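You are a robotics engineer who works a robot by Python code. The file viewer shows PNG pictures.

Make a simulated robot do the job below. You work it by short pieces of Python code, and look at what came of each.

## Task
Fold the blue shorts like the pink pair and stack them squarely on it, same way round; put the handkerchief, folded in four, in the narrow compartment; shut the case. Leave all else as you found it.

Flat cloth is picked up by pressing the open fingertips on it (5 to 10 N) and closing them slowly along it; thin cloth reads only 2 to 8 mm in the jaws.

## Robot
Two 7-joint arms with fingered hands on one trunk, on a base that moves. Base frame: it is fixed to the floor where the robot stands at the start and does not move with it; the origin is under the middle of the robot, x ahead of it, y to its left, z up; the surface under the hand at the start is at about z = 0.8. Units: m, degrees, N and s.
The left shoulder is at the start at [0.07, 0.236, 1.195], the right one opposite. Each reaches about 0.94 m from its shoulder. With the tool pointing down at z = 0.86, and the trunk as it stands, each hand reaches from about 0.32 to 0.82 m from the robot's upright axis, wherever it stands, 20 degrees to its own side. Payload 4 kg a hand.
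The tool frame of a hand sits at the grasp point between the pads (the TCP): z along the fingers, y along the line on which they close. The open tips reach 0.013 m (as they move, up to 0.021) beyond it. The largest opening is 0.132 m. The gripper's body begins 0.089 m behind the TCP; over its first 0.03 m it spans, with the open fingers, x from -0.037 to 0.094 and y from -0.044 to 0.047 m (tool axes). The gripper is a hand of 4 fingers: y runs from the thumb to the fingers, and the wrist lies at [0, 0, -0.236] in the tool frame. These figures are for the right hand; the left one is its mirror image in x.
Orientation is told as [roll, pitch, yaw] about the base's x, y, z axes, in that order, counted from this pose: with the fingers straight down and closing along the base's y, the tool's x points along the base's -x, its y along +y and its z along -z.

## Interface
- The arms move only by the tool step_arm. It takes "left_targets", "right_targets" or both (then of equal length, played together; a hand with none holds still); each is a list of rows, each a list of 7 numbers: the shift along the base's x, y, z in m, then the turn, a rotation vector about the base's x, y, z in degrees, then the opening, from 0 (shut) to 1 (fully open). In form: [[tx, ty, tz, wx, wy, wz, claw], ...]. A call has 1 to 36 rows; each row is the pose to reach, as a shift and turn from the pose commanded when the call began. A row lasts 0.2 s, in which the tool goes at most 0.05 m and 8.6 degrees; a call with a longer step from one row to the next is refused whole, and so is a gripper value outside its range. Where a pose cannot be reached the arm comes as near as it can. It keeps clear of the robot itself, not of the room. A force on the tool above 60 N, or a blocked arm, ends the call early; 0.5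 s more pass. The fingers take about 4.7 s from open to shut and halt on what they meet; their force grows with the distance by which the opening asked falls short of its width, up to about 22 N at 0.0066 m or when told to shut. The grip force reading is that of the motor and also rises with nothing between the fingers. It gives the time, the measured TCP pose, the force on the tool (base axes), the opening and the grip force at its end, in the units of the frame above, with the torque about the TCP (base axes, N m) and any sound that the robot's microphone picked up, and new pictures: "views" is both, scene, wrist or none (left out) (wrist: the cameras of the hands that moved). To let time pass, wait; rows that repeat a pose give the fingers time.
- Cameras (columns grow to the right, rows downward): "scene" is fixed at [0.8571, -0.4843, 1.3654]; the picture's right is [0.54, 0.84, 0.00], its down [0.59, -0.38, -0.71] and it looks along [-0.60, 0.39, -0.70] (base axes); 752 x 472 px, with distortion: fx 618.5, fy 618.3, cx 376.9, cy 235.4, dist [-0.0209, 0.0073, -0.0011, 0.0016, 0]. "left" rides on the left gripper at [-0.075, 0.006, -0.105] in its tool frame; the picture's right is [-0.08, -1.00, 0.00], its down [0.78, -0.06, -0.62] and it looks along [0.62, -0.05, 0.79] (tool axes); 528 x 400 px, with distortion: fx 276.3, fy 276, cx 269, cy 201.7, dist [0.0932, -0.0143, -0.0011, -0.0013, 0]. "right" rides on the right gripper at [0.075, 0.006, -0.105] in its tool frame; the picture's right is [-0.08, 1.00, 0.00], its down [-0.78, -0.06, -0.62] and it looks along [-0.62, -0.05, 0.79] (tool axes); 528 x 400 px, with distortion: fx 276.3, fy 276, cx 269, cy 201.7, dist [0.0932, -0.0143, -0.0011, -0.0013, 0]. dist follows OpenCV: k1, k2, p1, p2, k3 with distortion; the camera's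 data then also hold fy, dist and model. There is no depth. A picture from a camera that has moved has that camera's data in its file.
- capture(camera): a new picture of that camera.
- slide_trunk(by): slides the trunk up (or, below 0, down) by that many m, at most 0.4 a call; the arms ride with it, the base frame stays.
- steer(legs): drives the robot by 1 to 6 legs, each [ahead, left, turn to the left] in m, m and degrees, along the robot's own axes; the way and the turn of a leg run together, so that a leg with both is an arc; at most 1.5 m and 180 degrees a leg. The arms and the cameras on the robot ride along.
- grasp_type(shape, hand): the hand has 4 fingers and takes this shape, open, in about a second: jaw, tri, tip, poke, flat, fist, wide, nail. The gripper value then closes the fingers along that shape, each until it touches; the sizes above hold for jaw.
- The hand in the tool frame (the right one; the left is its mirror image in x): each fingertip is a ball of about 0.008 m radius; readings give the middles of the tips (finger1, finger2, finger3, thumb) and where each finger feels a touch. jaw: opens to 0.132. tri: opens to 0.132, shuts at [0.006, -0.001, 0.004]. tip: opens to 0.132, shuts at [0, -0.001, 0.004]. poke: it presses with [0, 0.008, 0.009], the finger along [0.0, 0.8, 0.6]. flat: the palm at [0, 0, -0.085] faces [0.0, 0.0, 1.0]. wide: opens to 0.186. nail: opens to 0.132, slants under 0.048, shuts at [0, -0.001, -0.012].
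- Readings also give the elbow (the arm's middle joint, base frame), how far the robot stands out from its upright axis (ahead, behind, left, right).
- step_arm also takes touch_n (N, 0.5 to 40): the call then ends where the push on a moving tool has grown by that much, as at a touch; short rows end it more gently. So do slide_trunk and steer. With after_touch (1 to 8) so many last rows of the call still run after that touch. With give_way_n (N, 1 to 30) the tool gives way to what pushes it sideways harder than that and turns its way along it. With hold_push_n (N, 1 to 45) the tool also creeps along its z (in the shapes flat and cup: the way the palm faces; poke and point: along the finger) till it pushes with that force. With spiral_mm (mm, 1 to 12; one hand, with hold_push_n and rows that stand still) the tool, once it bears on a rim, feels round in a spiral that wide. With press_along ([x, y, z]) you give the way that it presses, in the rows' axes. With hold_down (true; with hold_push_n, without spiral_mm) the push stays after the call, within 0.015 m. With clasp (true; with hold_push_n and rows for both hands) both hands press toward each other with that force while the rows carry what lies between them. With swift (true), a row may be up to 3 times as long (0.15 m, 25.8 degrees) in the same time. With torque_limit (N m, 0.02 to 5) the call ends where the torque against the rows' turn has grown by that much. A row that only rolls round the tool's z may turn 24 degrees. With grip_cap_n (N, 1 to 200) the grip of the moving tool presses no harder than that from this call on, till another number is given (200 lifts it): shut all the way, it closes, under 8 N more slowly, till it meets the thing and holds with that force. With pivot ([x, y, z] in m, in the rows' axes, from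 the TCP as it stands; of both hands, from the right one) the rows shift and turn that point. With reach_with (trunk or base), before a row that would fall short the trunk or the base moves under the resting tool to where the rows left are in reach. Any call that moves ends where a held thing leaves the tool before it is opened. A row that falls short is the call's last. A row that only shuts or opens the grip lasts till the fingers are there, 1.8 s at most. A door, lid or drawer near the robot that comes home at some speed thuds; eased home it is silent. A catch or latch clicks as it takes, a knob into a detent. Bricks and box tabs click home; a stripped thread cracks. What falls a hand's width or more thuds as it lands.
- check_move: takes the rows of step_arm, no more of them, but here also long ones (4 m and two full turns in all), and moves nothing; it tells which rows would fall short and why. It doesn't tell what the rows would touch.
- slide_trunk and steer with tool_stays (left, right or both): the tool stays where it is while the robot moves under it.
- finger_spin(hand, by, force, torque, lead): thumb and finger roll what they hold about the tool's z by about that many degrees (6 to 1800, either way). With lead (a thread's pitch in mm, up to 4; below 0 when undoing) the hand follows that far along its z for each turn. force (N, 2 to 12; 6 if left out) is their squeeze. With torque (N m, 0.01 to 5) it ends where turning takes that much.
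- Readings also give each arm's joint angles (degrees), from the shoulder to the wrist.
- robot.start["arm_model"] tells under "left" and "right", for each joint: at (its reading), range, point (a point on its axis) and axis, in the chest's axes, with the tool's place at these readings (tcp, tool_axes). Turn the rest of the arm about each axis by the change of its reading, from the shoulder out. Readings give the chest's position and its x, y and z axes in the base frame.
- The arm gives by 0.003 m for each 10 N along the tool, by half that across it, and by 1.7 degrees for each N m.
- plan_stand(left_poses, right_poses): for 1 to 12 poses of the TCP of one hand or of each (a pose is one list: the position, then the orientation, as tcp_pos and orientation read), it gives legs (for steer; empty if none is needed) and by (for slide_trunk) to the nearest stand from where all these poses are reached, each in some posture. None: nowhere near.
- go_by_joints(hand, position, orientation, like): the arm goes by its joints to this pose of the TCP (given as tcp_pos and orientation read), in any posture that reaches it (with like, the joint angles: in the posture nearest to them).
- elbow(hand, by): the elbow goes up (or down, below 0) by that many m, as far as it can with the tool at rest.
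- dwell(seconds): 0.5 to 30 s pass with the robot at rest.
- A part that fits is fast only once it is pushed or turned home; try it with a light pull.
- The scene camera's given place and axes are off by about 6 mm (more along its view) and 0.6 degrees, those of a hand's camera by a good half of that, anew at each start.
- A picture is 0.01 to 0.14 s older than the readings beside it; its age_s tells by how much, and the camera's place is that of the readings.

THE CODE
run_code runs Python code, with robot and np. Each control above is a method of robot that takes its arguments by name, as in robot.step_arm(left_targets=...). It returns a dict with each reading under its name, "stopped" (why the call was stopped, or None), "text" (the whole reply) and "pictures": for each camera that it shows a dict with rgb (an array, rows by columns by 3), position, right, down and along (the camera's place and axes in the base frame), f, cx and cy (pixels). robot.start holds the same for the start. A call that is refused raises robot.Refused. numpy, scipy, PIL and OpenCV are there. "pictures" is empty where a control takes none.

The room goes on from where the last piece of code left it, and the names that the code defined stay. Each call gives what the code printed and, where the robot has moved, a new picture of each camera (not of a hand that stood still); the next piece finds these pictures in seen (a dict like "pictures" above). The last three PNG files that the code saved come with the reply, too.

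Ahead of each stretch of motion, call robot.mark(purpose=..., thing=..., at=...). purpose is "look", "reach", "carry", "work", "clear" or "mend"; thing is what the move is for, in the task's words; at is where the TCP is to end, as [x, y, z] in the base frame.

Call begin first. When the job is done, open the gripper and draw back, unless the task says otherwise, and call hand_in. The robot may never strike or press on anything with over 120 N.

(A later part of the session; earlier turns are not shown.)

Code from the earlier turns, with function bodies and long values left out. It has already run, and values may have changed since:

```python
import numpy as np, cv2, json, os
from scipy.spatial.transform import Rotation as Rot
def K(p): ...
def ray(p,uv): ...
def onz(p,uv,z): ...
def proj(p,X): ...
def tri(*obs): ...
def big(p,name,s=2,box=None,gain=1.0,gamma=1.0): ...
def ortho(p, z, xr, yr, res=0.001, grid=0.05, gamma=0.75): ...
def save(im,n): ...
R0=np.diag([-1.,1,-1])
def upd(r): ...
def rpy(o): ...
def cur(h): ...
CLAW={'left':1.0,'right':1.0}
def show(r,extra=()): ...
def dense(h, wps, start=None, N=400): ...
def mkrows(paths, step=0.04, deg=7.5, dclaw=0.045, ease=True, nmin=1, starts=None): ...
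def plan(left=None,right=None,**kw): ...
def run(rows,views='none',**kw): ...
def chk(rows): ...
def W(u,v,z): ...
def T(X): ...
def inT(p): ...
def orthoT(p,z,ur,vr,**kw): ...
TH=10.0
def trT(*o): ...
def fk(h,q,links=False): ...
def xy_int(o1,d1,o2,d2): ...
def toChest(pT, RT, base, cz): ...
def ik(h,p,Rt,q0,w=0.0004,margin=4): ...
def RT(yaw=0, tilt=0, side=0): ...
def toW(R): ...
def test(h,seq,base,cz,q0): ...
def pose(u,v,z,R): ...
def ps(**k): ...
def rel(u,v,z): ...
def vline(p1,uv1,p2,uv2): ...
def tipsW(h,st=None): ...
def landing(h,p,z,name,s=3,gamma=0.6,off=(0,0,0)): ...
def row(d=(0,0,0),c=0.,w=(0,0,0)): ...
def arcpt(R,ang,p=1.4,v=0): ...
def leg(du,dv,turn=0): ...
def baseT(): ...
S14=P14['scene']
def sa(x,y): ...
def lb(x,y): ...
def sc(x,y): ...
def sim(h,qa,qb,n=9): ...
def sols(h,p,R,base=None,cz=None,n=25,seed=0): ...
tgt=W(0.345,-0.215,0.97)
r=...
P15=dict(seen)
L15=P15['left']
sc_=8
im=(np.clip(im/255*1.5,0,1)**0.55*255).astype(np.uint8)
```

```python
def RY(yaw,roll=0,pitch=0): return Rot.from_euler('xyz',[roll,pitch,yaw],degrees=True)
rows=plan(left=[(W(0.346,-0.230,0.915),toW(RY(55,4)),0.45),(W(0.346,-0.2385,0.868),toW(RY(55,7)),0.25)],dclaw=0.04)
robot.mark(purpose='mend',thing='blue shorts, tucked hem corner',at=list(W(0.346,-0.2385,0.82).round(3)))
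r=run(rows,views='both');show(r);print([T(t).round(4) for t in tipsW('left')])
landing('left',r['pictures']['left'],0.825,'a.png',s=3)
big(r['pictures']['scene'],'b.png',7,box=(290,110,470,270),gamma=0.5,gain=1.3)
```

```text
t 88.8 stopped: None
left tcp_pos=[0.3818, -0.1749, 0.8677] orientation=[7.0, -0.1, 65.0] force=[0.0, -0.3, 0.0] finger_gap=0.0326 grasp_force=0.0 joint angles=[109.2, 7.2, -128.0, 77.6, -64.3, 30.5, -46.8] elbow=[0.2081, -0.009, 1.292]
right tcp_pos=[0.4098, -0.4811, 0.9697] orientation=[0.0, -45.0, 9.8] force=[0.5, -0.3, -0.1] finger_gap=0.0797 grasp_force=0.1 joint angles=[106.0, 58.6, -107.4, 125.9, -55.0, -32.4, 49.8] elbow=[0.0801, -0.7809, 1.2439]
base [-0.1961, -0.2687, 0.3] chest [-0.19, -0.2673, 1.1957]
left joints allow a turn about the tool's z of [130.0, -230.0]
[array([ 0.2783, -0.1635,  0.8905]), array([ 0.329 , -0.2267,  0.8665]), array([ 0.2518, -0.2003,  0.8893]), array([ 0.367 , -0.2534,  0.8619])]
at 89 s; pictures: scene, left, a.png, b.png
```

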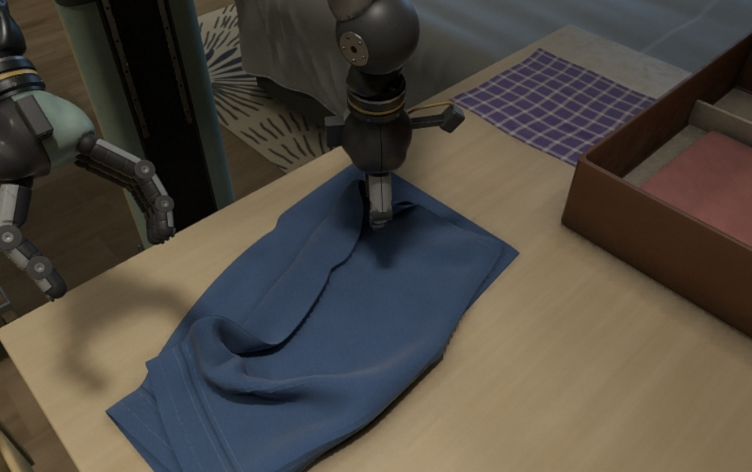

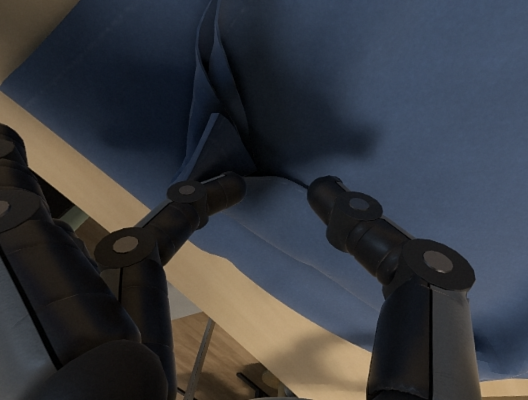

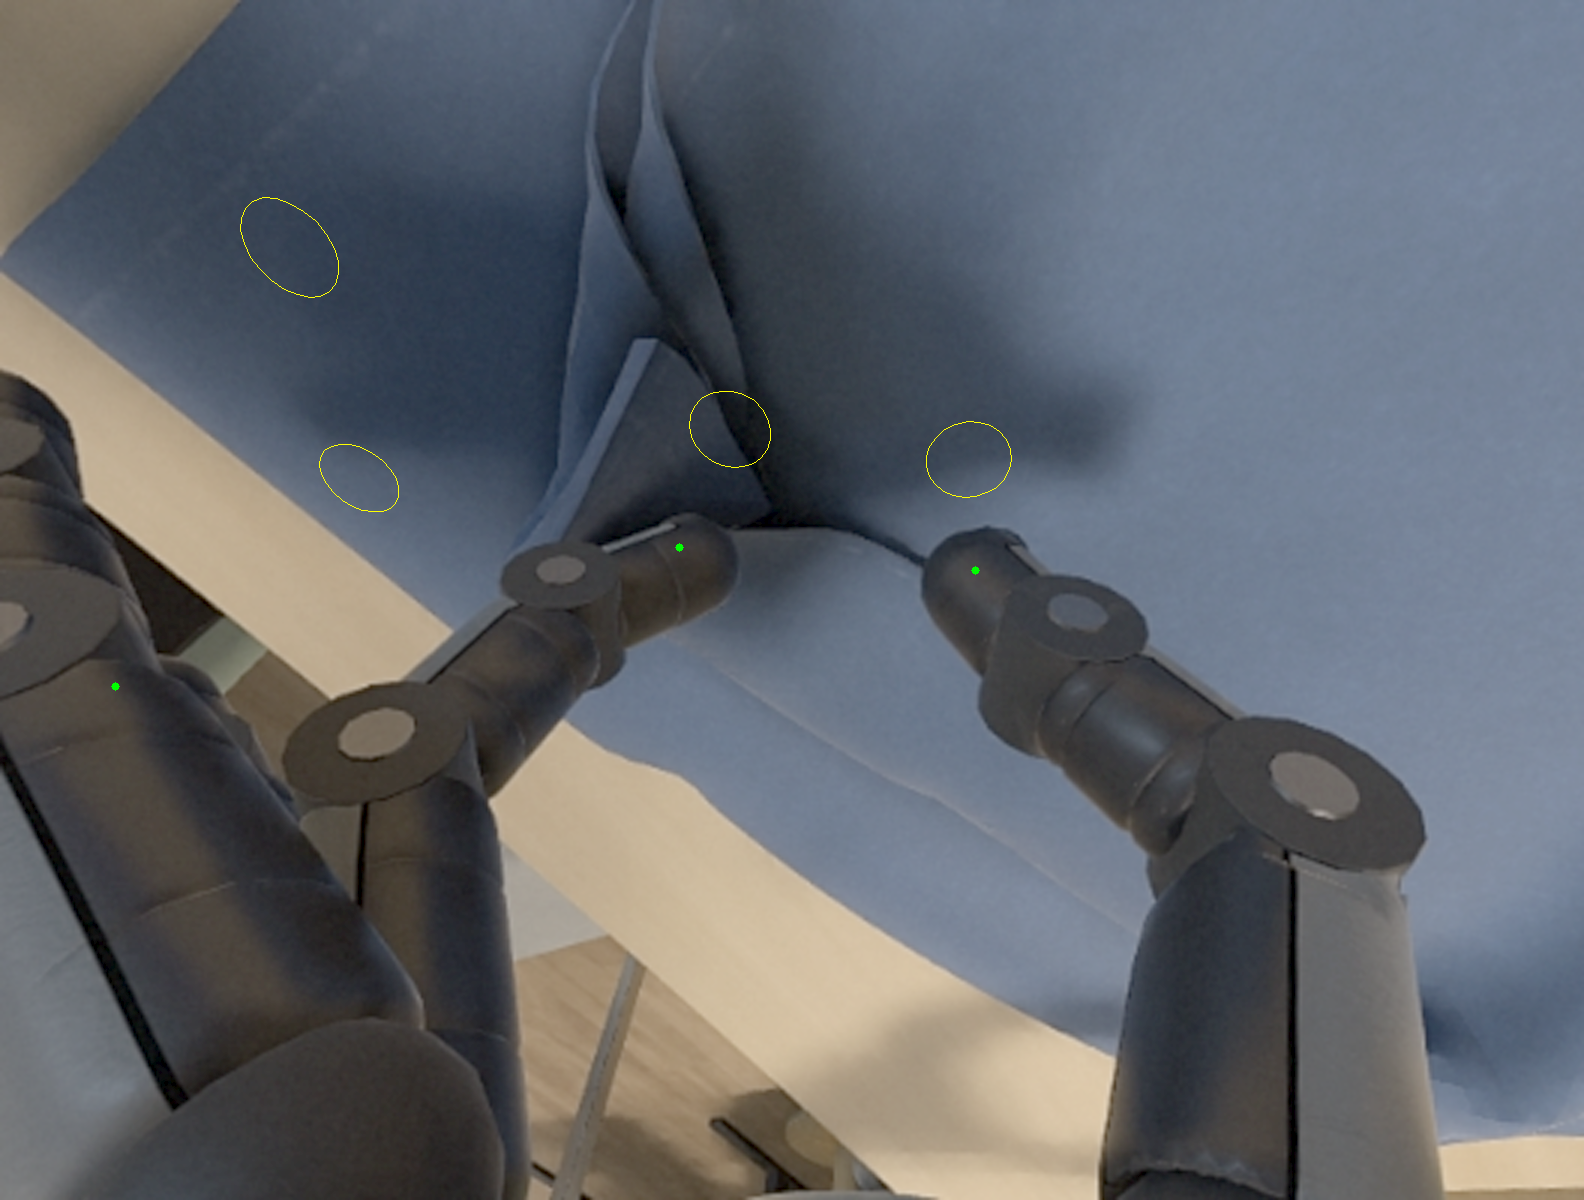

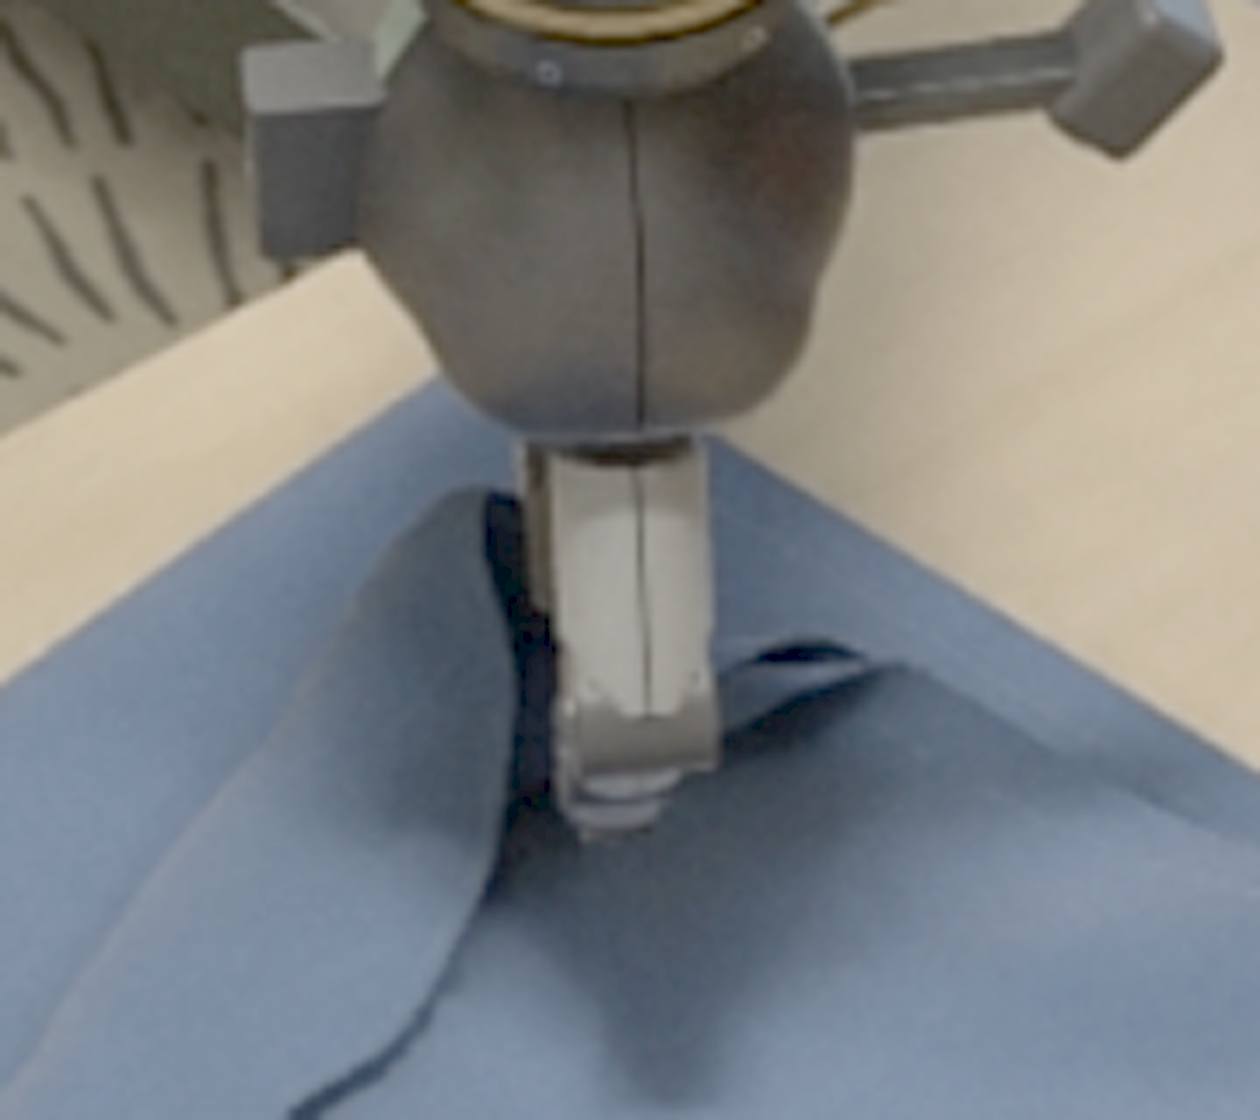

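```python
robot.mark(purpose='mend',thing='blue shorts, tucked hem corner',at=list(W(0.335,-0.234,0.82).round(3)))
r=run(plan(left=[(W(0.338,-0.2345,0.845),None,0.25),(W(0.335,-0.234,0.829),None,0.25)],step=0.012));
r=run({'left_targets':[row((0,0,0),0.25)]*6},views='both',hold_push_n=3);show(r);print(r['left_torque'],[T(t).round(4) for t in tipsW('left')])
big(r['pictures']['left'],'a.png',3,gamma=0.5,gain=1.3)
big(r['pictures']['scene'],'b.png',7,box=(290,110,470,270),gamma=0.5,gain=1.3)
```

```text
t 91.7 stopped: None
left tcp_pos=[0.3698, -0.172, 0.8241] orientation=[7.0, -0.2, 65.0] force=[0.5, 0.0, 1.5] finger_gap=0.0331 grasp_force=0.1 joint angles=[103.9, 8.8, -126.4, 78.7, -64.0, 24.5, -46.3] elbow=[0.2149, 0.0001, 1.261]
right tcp_pos=[0.4098, -0.4811, 0.9697] orientation=[0.0, -45.0, 9.8] force=[0.4, -0.4, -0.1] finger_gap=0.0797 grasp_force=0.0 joint angles=[106.1, 58.7, -107.4, 125.9, -55.1, -32.4, 49.8] elbow=[0.0801, -0.7809, 1.2439]
base [-0.1961, -0.2687, 0.3] chest [-0.19, -0.2671, 1.1949]
left_mean force [0.34, -0.14, 0.7]
right_mean force [0.46, -0.45, -0.1]
left joints allow a turn about the tool's z of [140.0, -230.0]
[0.08, 0.02, -0.02] [array([ 0.2648, -0.1569,  0.8496]), array([ 0.3145, -0.2202,  0.8222]), array([ 0.2404, -0.1954,  0.8456]), array([ 0.3551, -0.2474,  0.8171])]
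at 92 s; pictures: scene, left, a.png, b.png
```

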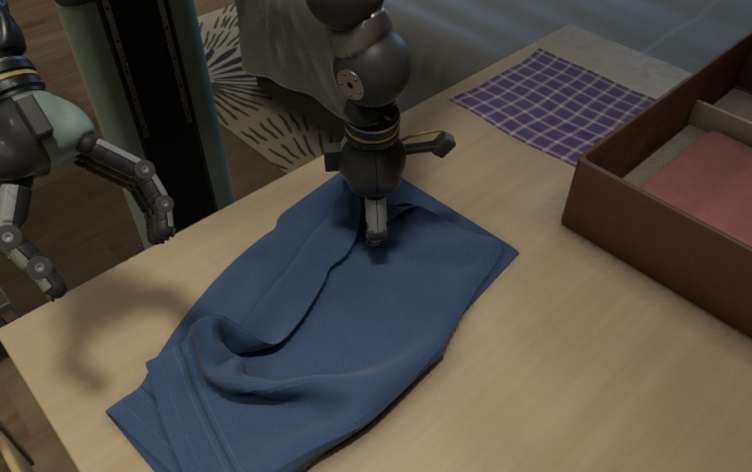

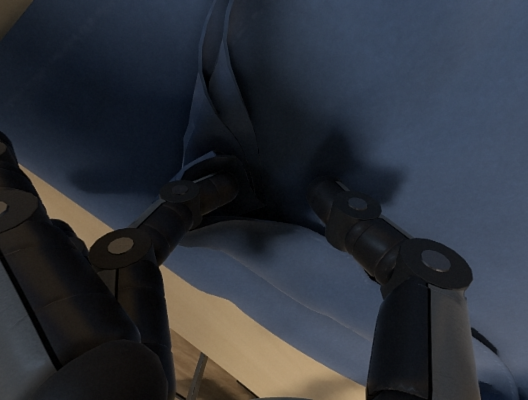

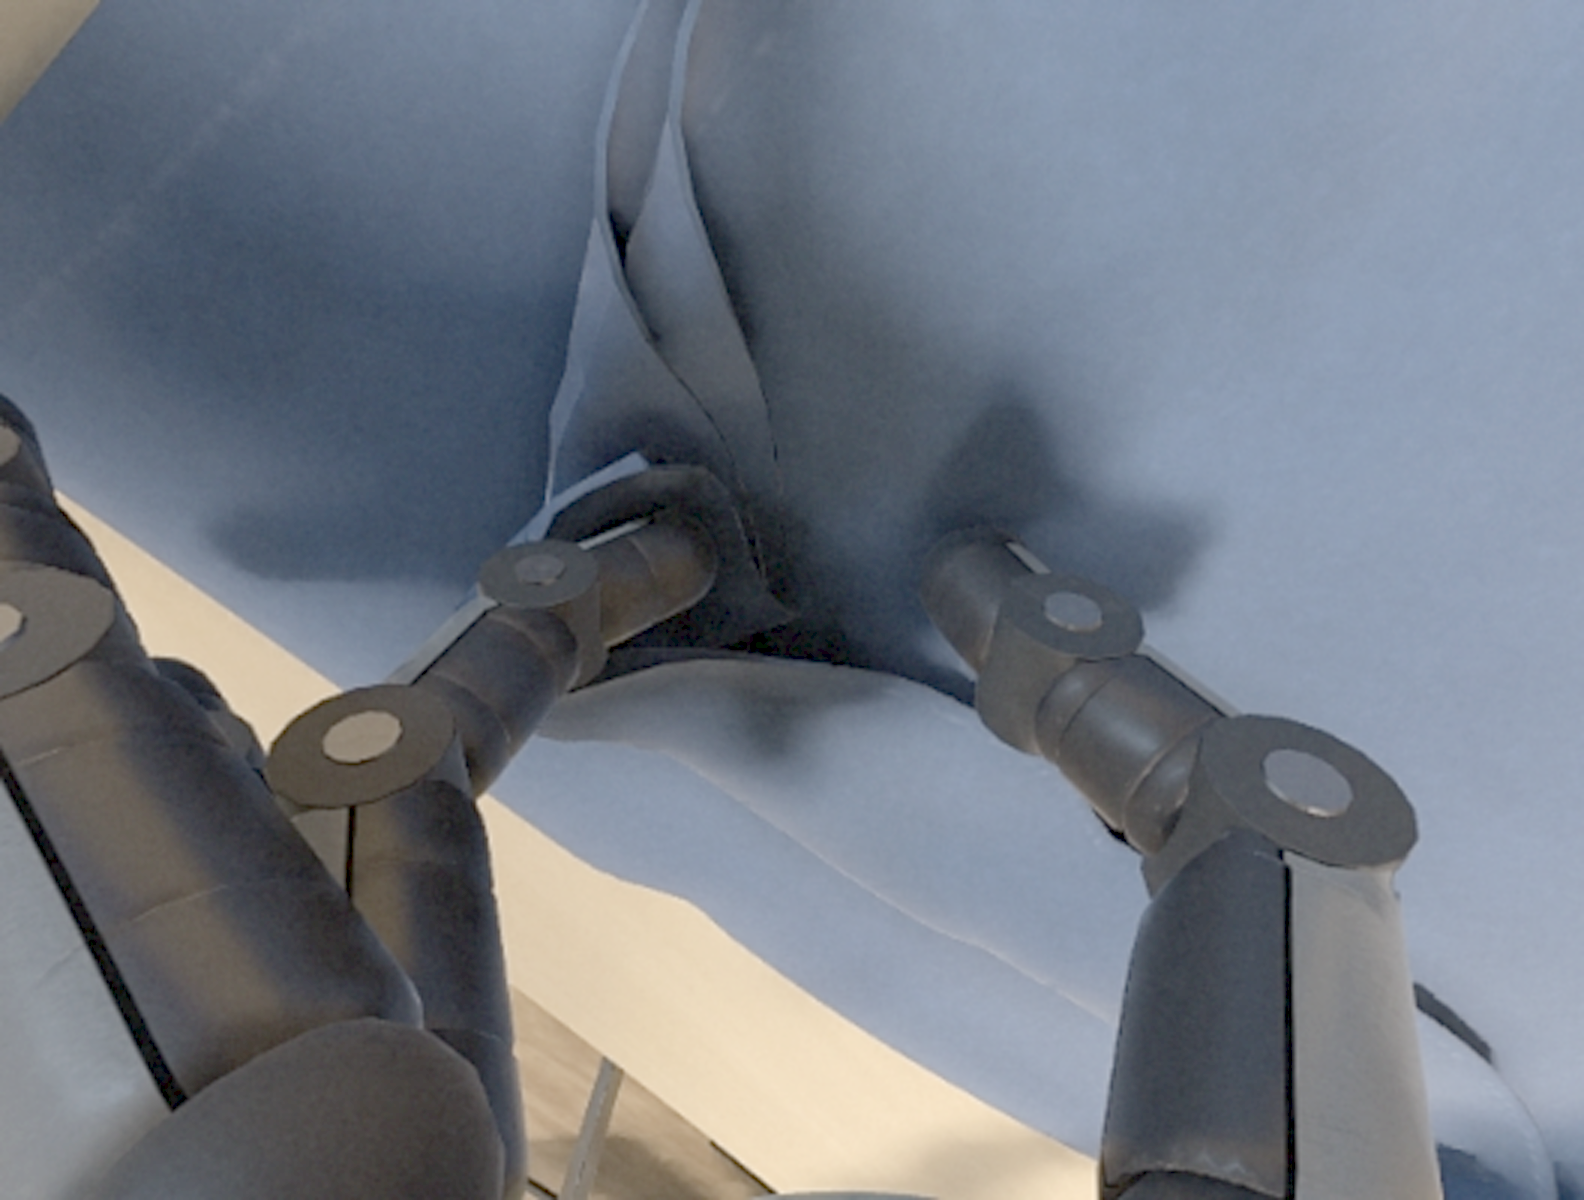

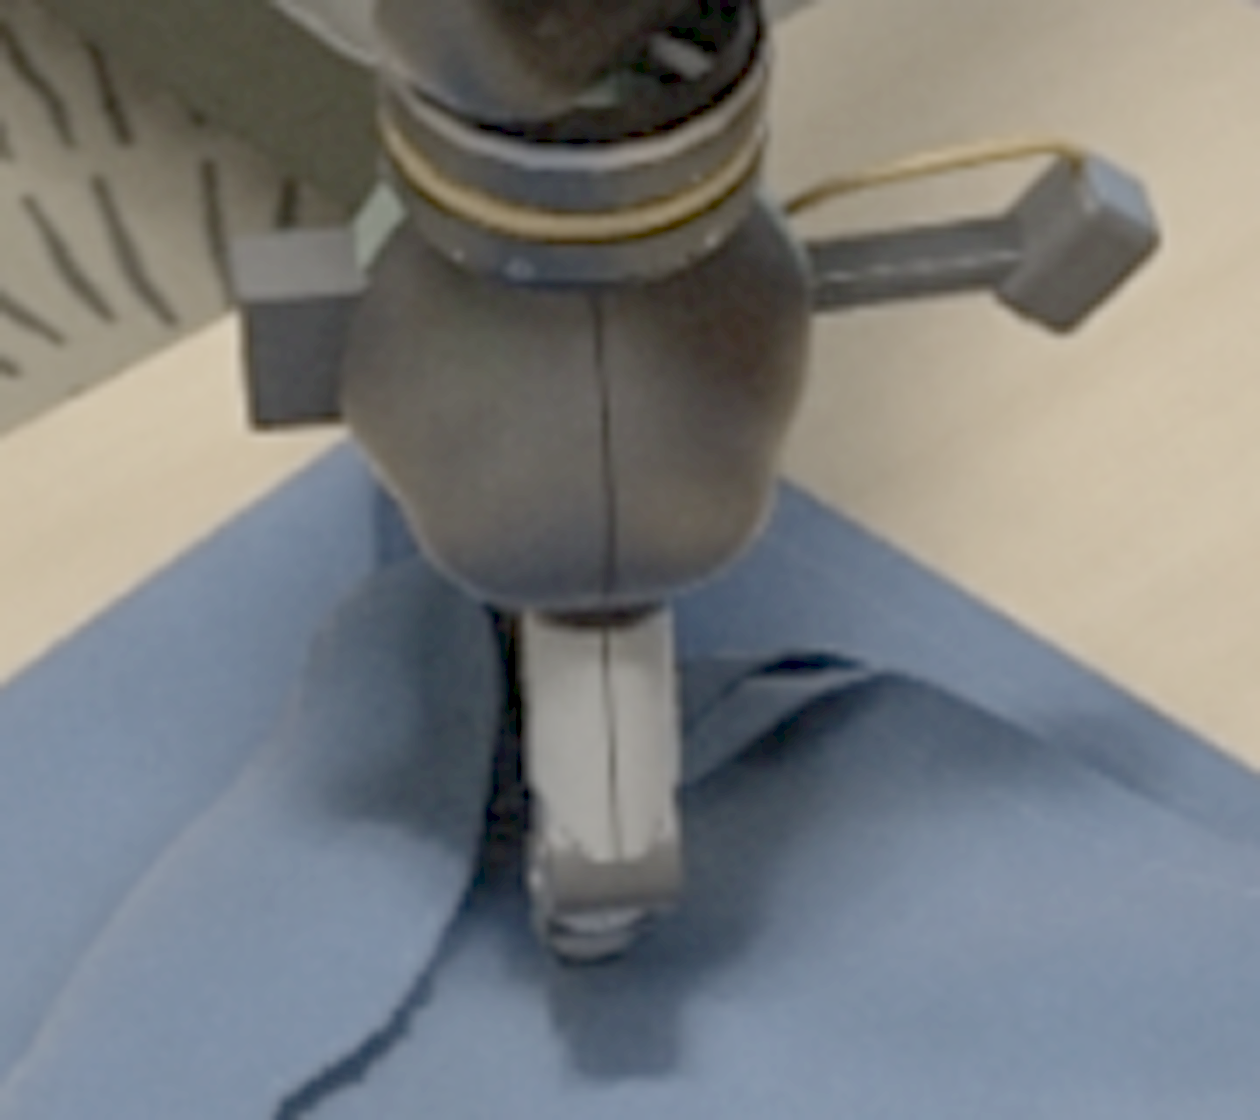

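```python
def spread_rows(h,yaw,c0,c1,diffs,n,stay='thumb'):
    p0,Rr0=cur(h);d=np.array([-np.sin(np.radians(yaw)),np.cos(np.radians(yaw)),0]);out=[]
    for f in np.arange(1,n+1)/n:
        c=c0+(c1-c0)*f;sp=0.132*c+0.016;df=np.interp(f,np.linspace(0,1,len(diffs)),diffs)
        R=toW(RY(yaw,np.degrees(np.arcsin((df+0.002)/sp))))
        sh=(0.132*(c-c0)/2)*(1 if stay=='thumb' else -1)*d
        out.append(list(W(*sh))+list(np.degrees((R*Rr0.inv()).as_rotvec()))+[c])
    return {h+'_targets':np.array(out).round(5).tolist()}
robot.mark(purpose='mend',thing='blue shorts, smooth hem corner out',at=list(W(0.315,-0.22,0.82).round(3)))
r=run(spread_rows('left',55,0.25,0.63,[0.007,0.006,0.005],12),views='both',hold_push_n=3.5);show(r);print(r['left_torque'],[T(t).round(4) for t in tipsW('left')])
big(r['pictures']['left'],'a.png',3,gamma=0.5,gain=1.3)
big(r['pictures']['scene'],'b.png',4,box=(200,100,540,400),gamma=0.5,gain=1.3)
```

```text
t 94.6 stopped: None
left tcp_pos=[0.3467, -0.161, 0.8221] orientation=[4.0, 0.2, 65.0] force=[0.3, -0.1, 1.6] finger_gap=0.0836 grasp_force=0.1 joint angles=[104.8, 15.1, -124.5, 89.5, -62.0, 17.5, -42.2] elbow=[0.209, 0.0379, 1.266]
right tcp_pos=[0.4097, -0.4811, 0.9699] orientation=[0.0, -45.0, 9.8] force=[0.4, -0.2, 0.0] finger_gap=0.0797 grasp_force=0.1 joint angles=[106.1, 58.7, -107.4, 125.8, -55.0, -32.3, 49.8] elbow=[0.0801, -0.7809, 1.2439]
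base [-0.1961, -0.2687, 0.3] chest [-0.1904, -0.267, 1.1949]
left joints allow a turn about the tool's z of [140.0, -220.0]
[0.05, -0.03, 0.01] [array([ 0.243 , -0.1413,  0.8421]), array([ 0.2733, -0.1905,  0.8202]), array([ 0.2189, -0.1804,  0.8398]), array([ 0.3591, -0.25  ,  0.8148])]
at 95 s; pictures: scene, left, a.png, b.png
```

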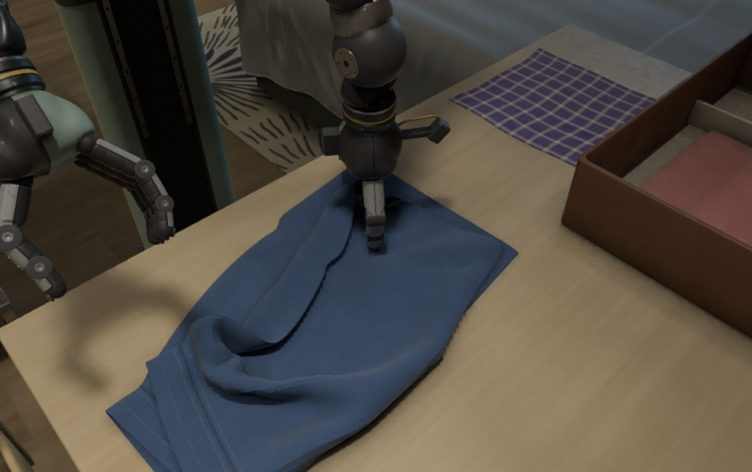

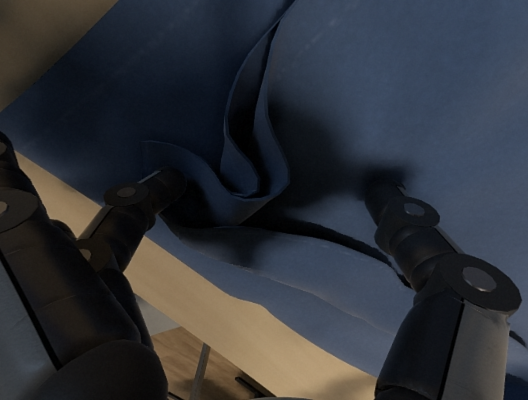

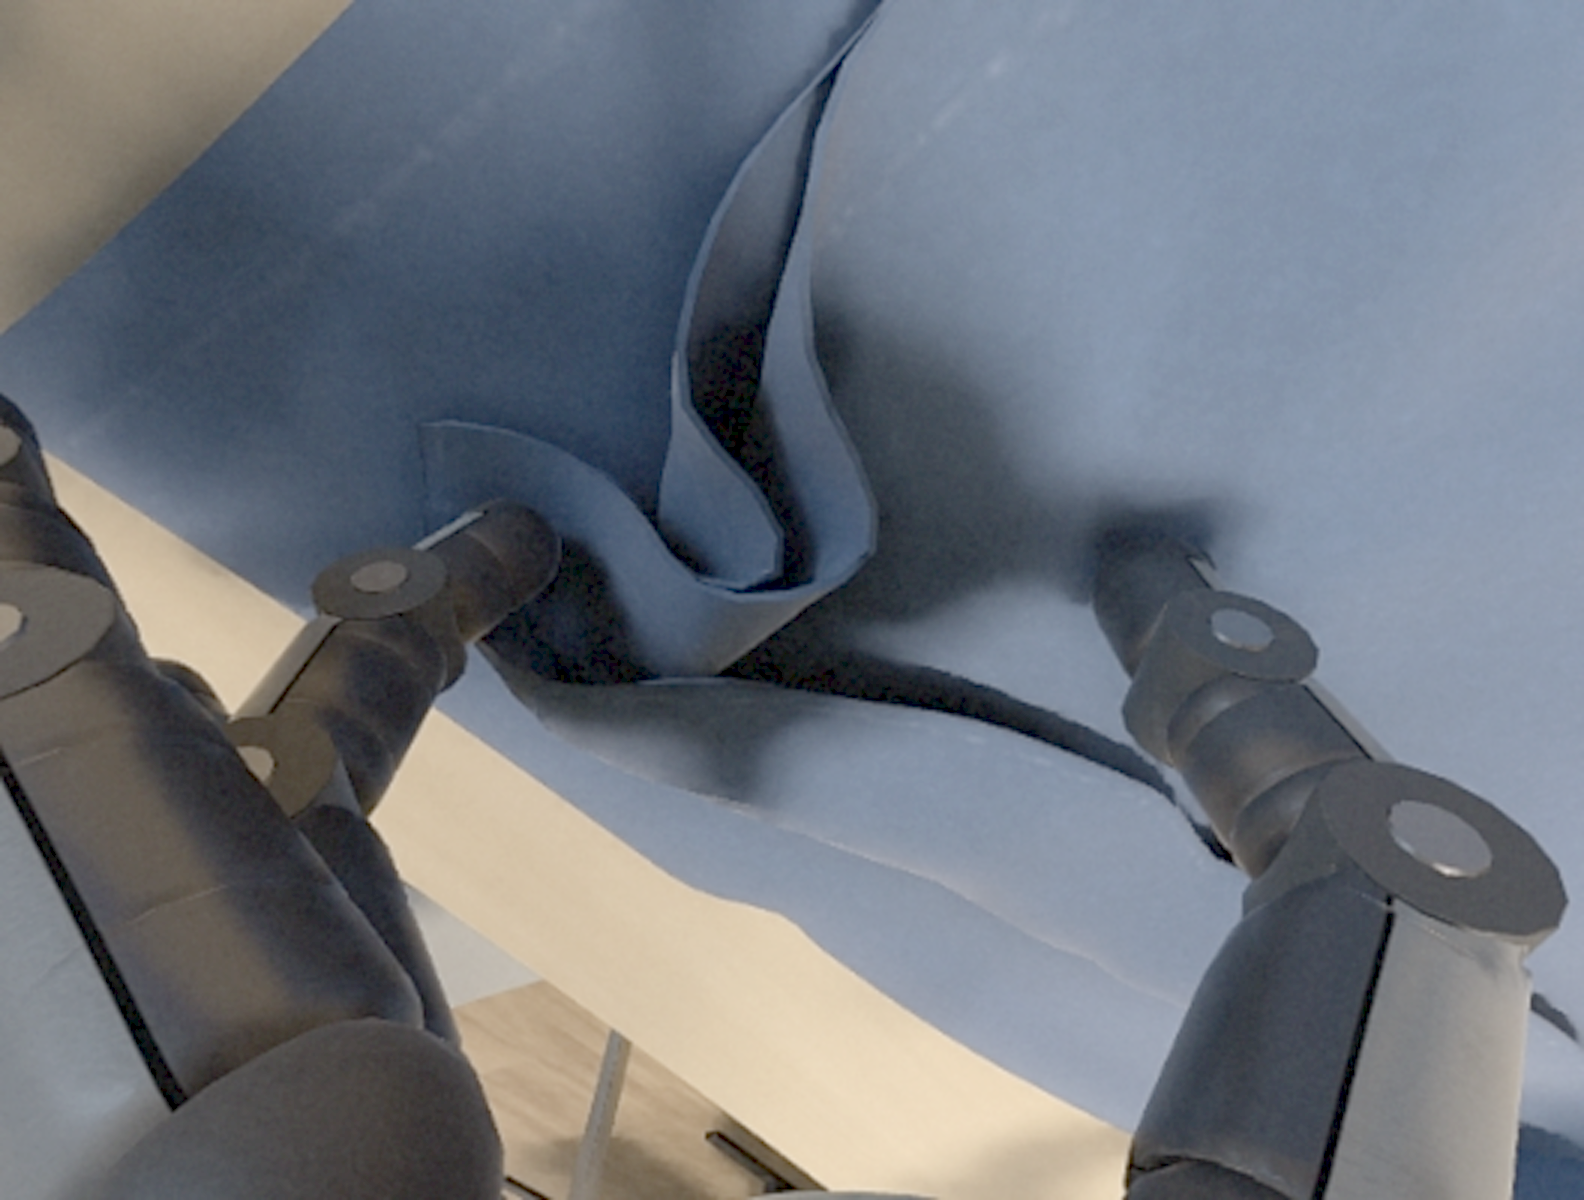

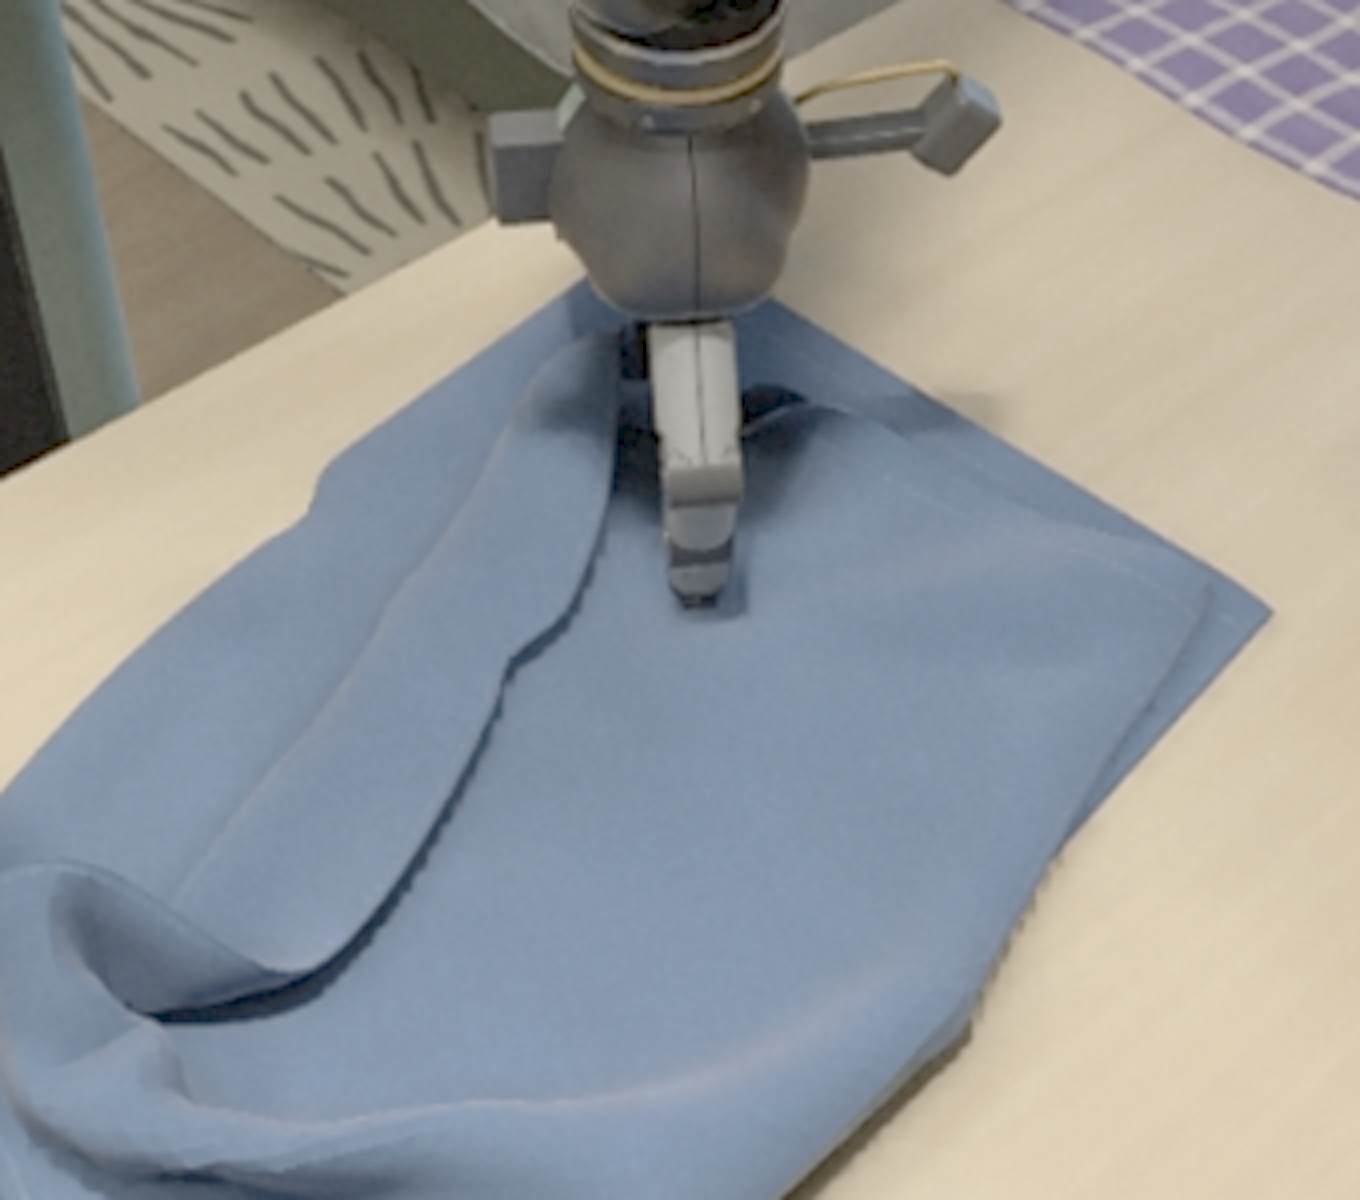

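```python
rows=spread_rows('left',55,0.63,1.0,[0.004,0.001,0.0],12)
for i,rw in enumerate(rows['left_targets']): rw[2]-=0.0025*min(1,(i+1)/6)
robot.mark(purpose='mend',thing='blue shorts, smooth hem corner out',at=list(W(0.293,-0.204,0.819).round(3)))
r=run(rows,views='both',hold_push_n=3.5);show(r);print(r['left_torque'],[T(t).round(4) for t in tipsW('left')])
big(r['pictures']['left'],'a.png',3,gamma=0.5,gain=1.3)
big(r['pictures']['scene'],'b.png',4,box=(200,100,540,400),gamma=0.5,gain=1.3)
save(orthoT(r['pictures']['left'],0.808,(0.13,0.5),(-0.45,-0.05),res=0.0004,gamma=0.5),'c.png')
```

```text
t 97.6 stopped: None
left tcp_pos=[0.3252, -0.1507, 0.8188] orientation=[0.5, 0.1, 65.1] force=[0.2, -1.0, 3.1] finger_gap=0.1312 grasp_force=0.0 joint angles=[105.4, 20.4, -123.9, 99.0, -60.1, 10.3, -38.5] elbow=[0.2, 0.0689, 1.2671]
right tcp_pos=[0.4095, -0.4809, 0.9702] orientation=[0.0, -45.0, 9.8] force=[0.4, -0.3, 0.2] finger_gap=0.0797 grasp_force=0.0 joint angles=[106.1, 58.6, -107.4, 125.8, -55.0, -32.3, 49.8] elbow=[0.0801, -0.7809, 1.2439]
base [-0.1961, -0.2687, 0.3] chest [-0.1907, -0.2668, 1.1953]
left joints allow a turn about the tool's z of [140.0, -220.0]
[0.01, -0.18, -0.02] [array([ 0.2226, -0.127 ,  0.8326]), array([ 0.2314, -0.1617,  0.8148]), array([ 0.1982, -0.1659,  0.8309]), array([ 0.3543, -0.2469,  0.8139])]
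at 98 s; pictures: scene, left, a.png, b.png, c.png
```

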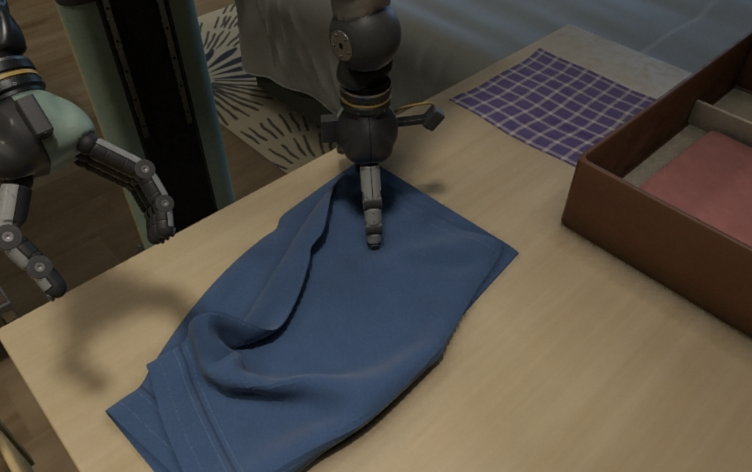

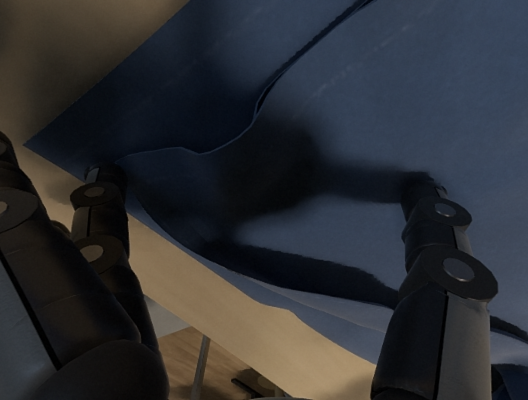

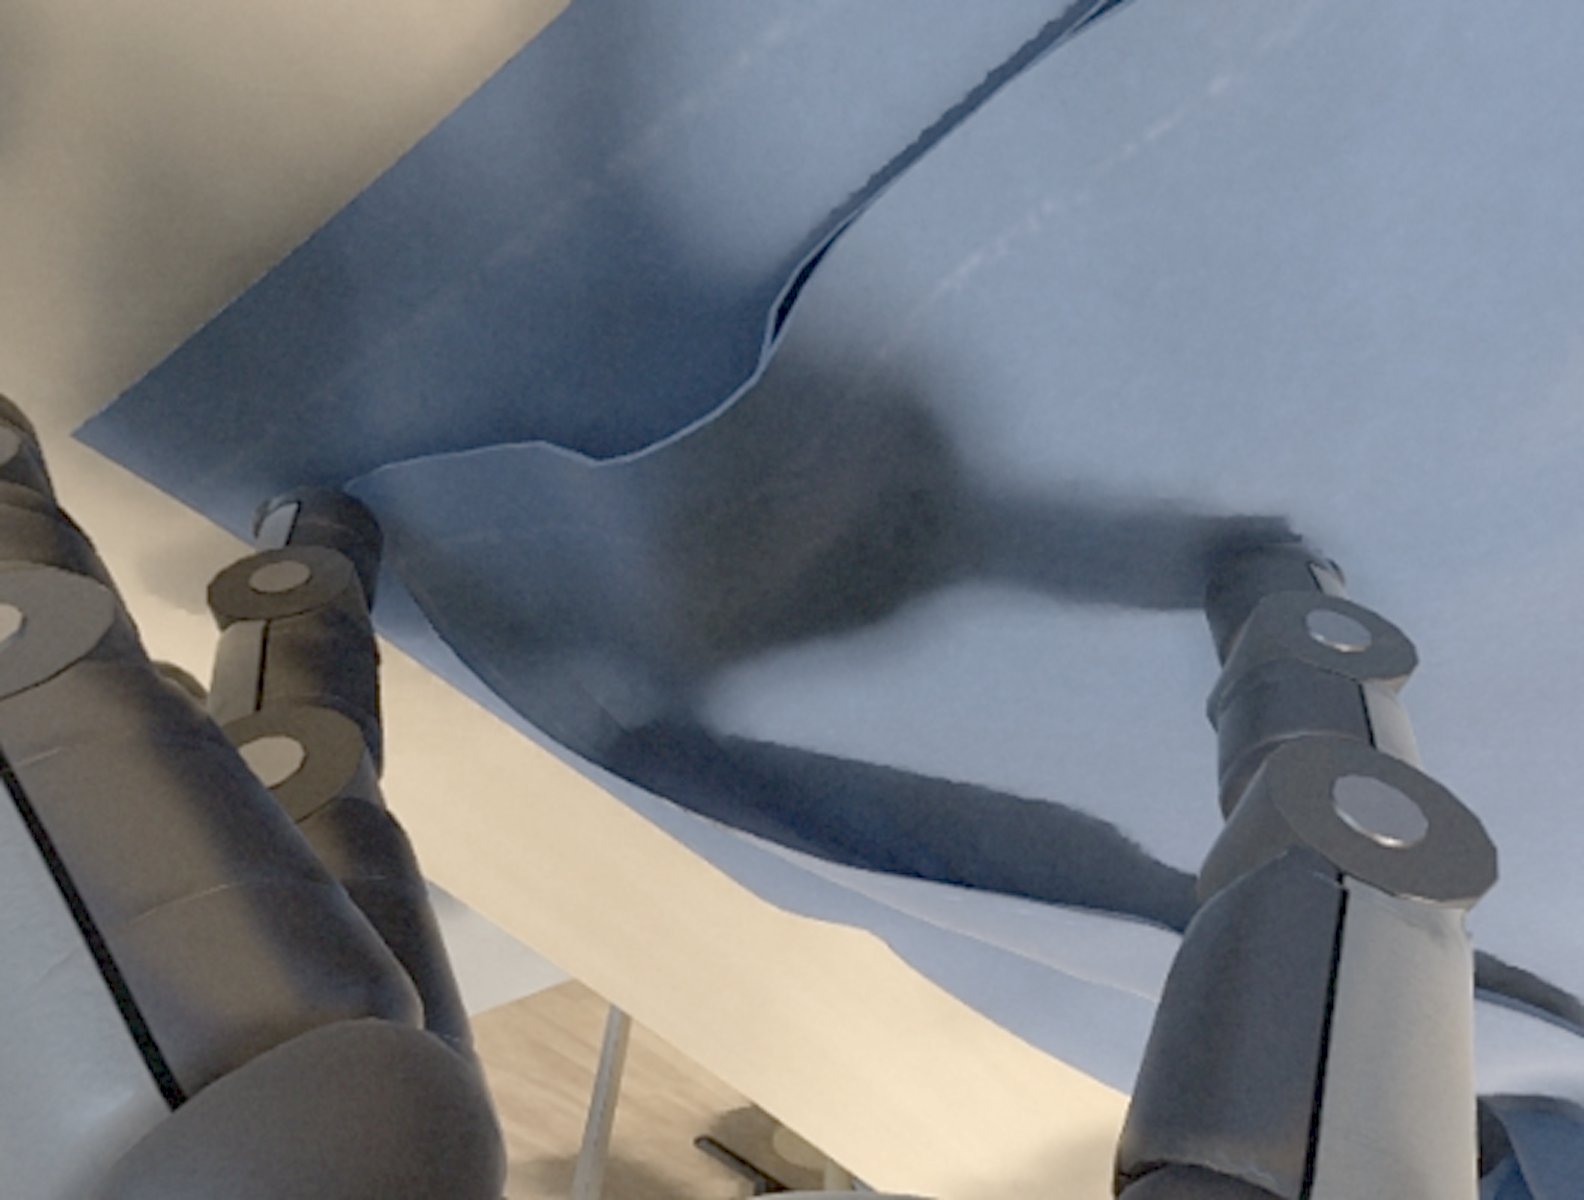

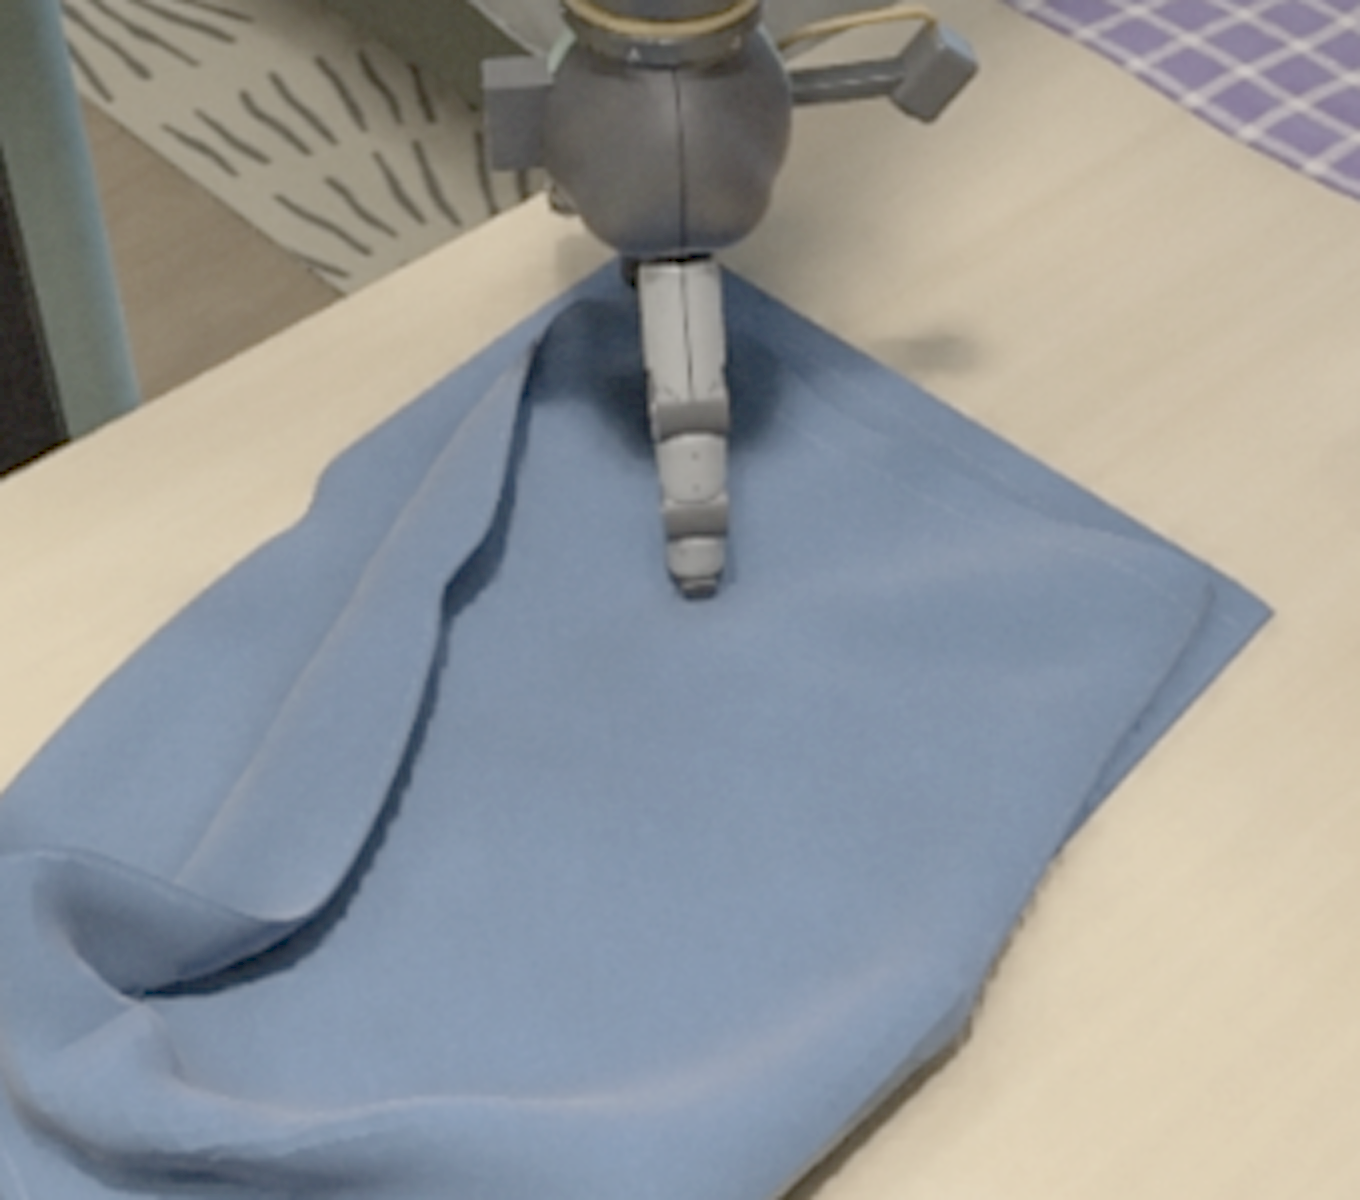

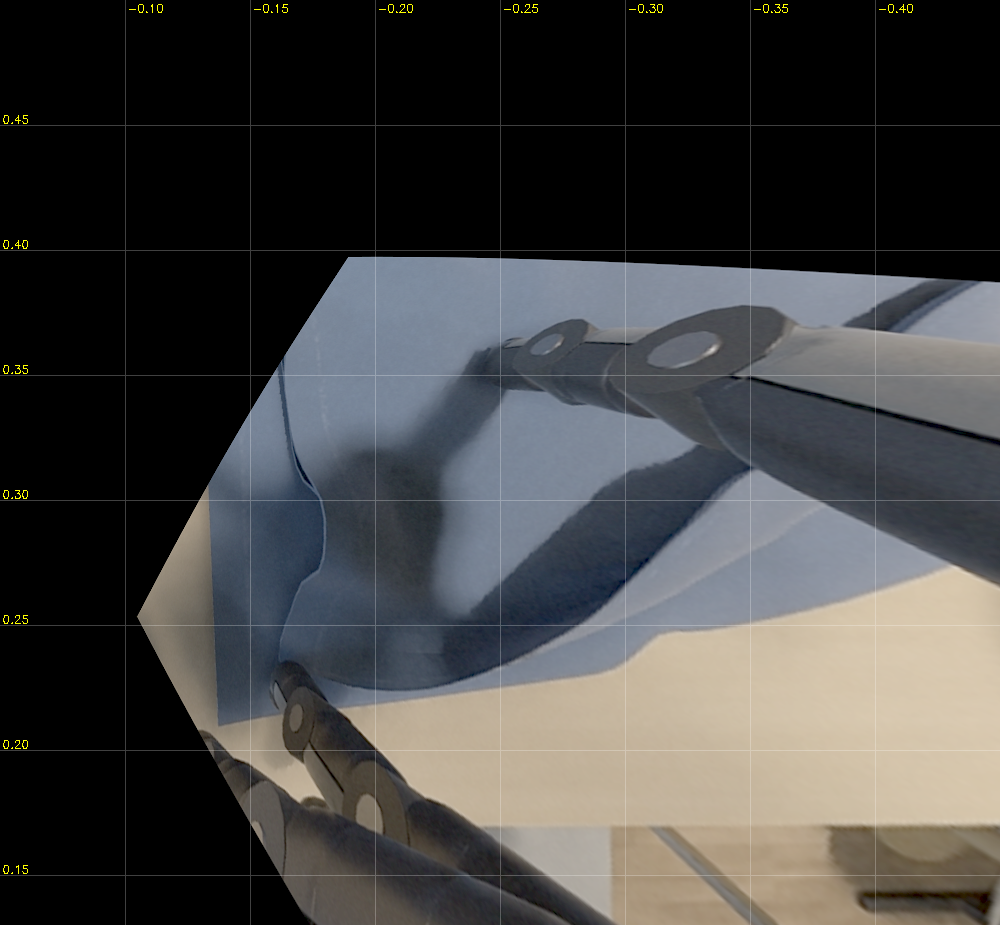

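```python
def tcp_for(tip,R,tipt): return np.array(tip)-(R.as_matrix()@R0)@np.array(tipt)
Rw_=toW(RY(0,28));tt=[0,-0.062,0.0035]
hov=tcp_for(W(0.338,-0.541,0.838),Rw_,tt)
rows=plan(right=[(hov+W(0,-0.005,0.06),toW(RT(0,15,20)),0.76),(hov,Rw_,0.8)],step=0.03);c=chk(rows)
if 'every row is in reach' in c['text']:
    robot.mark(purpose='mend',thing='blue shorts, waist corner',at=list(hov.round(3)))
    r=run(rows,views='both');show(r);print([T(t).round(4) for t in tipsW('right')])
    landing('right',r['pictures']['right'],0.812,'a.png',s=3)
    big(r['pictures']['scene'],'b.png',4,box=(40,200,380,472),gamma=0.5,gain=1.3)
```

```text
every row is in reach
right fingertips at the last pose, as now bent (base frame): [[0.388, -0.381, 0.889], [0.41, -0.377, 0.889], [0.433, -0.373, 0.889], [0.426, -0.464, 0.843]]
t 100.7 stopped: None
left tcp_pos=[0.3252, -0.1507, 0.8187] orientation=[0.3, 0.1, 65.1] force=[0.2, -0.8, 3.1] finger_gap=0.1314 grasp_force=0.0 joint angles=[105.6, 20.6, -123.8, 99.4, -60.1, 10.1, -38.3] elbow=[0.1999, 0.0701, 1.2669]
right tcp_pos=[0.4176, -0.4215, 0.8701] orientation=[28.3, -0.2, 10.1] force=[0.5, -0.1, 0.0] finger_gap=0.105 grasp_force=0.1 joint angles=[95.8, 36.8, -108.0, 76.3, -60.4, 31.6, 35.6] elbow=[0.174, -0.683, 1.2141]
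base [-0.1961, -0.2687, 0.3] chest [-0.1898, -0.2668, 1.1935]
right joints allow a turn about the tool's z of [150.0, -230.0]
[array([ 0.315 , -0.4312,  0.8927]), array([ 0.3378, -0.4314,  0.8935]), array([ 0.3614, -0.4321,  0.8935]), array([ 0.3382, -0.5404,  0.8363])]
at 101 s; pictures: scene, right, a.png, b.png
```

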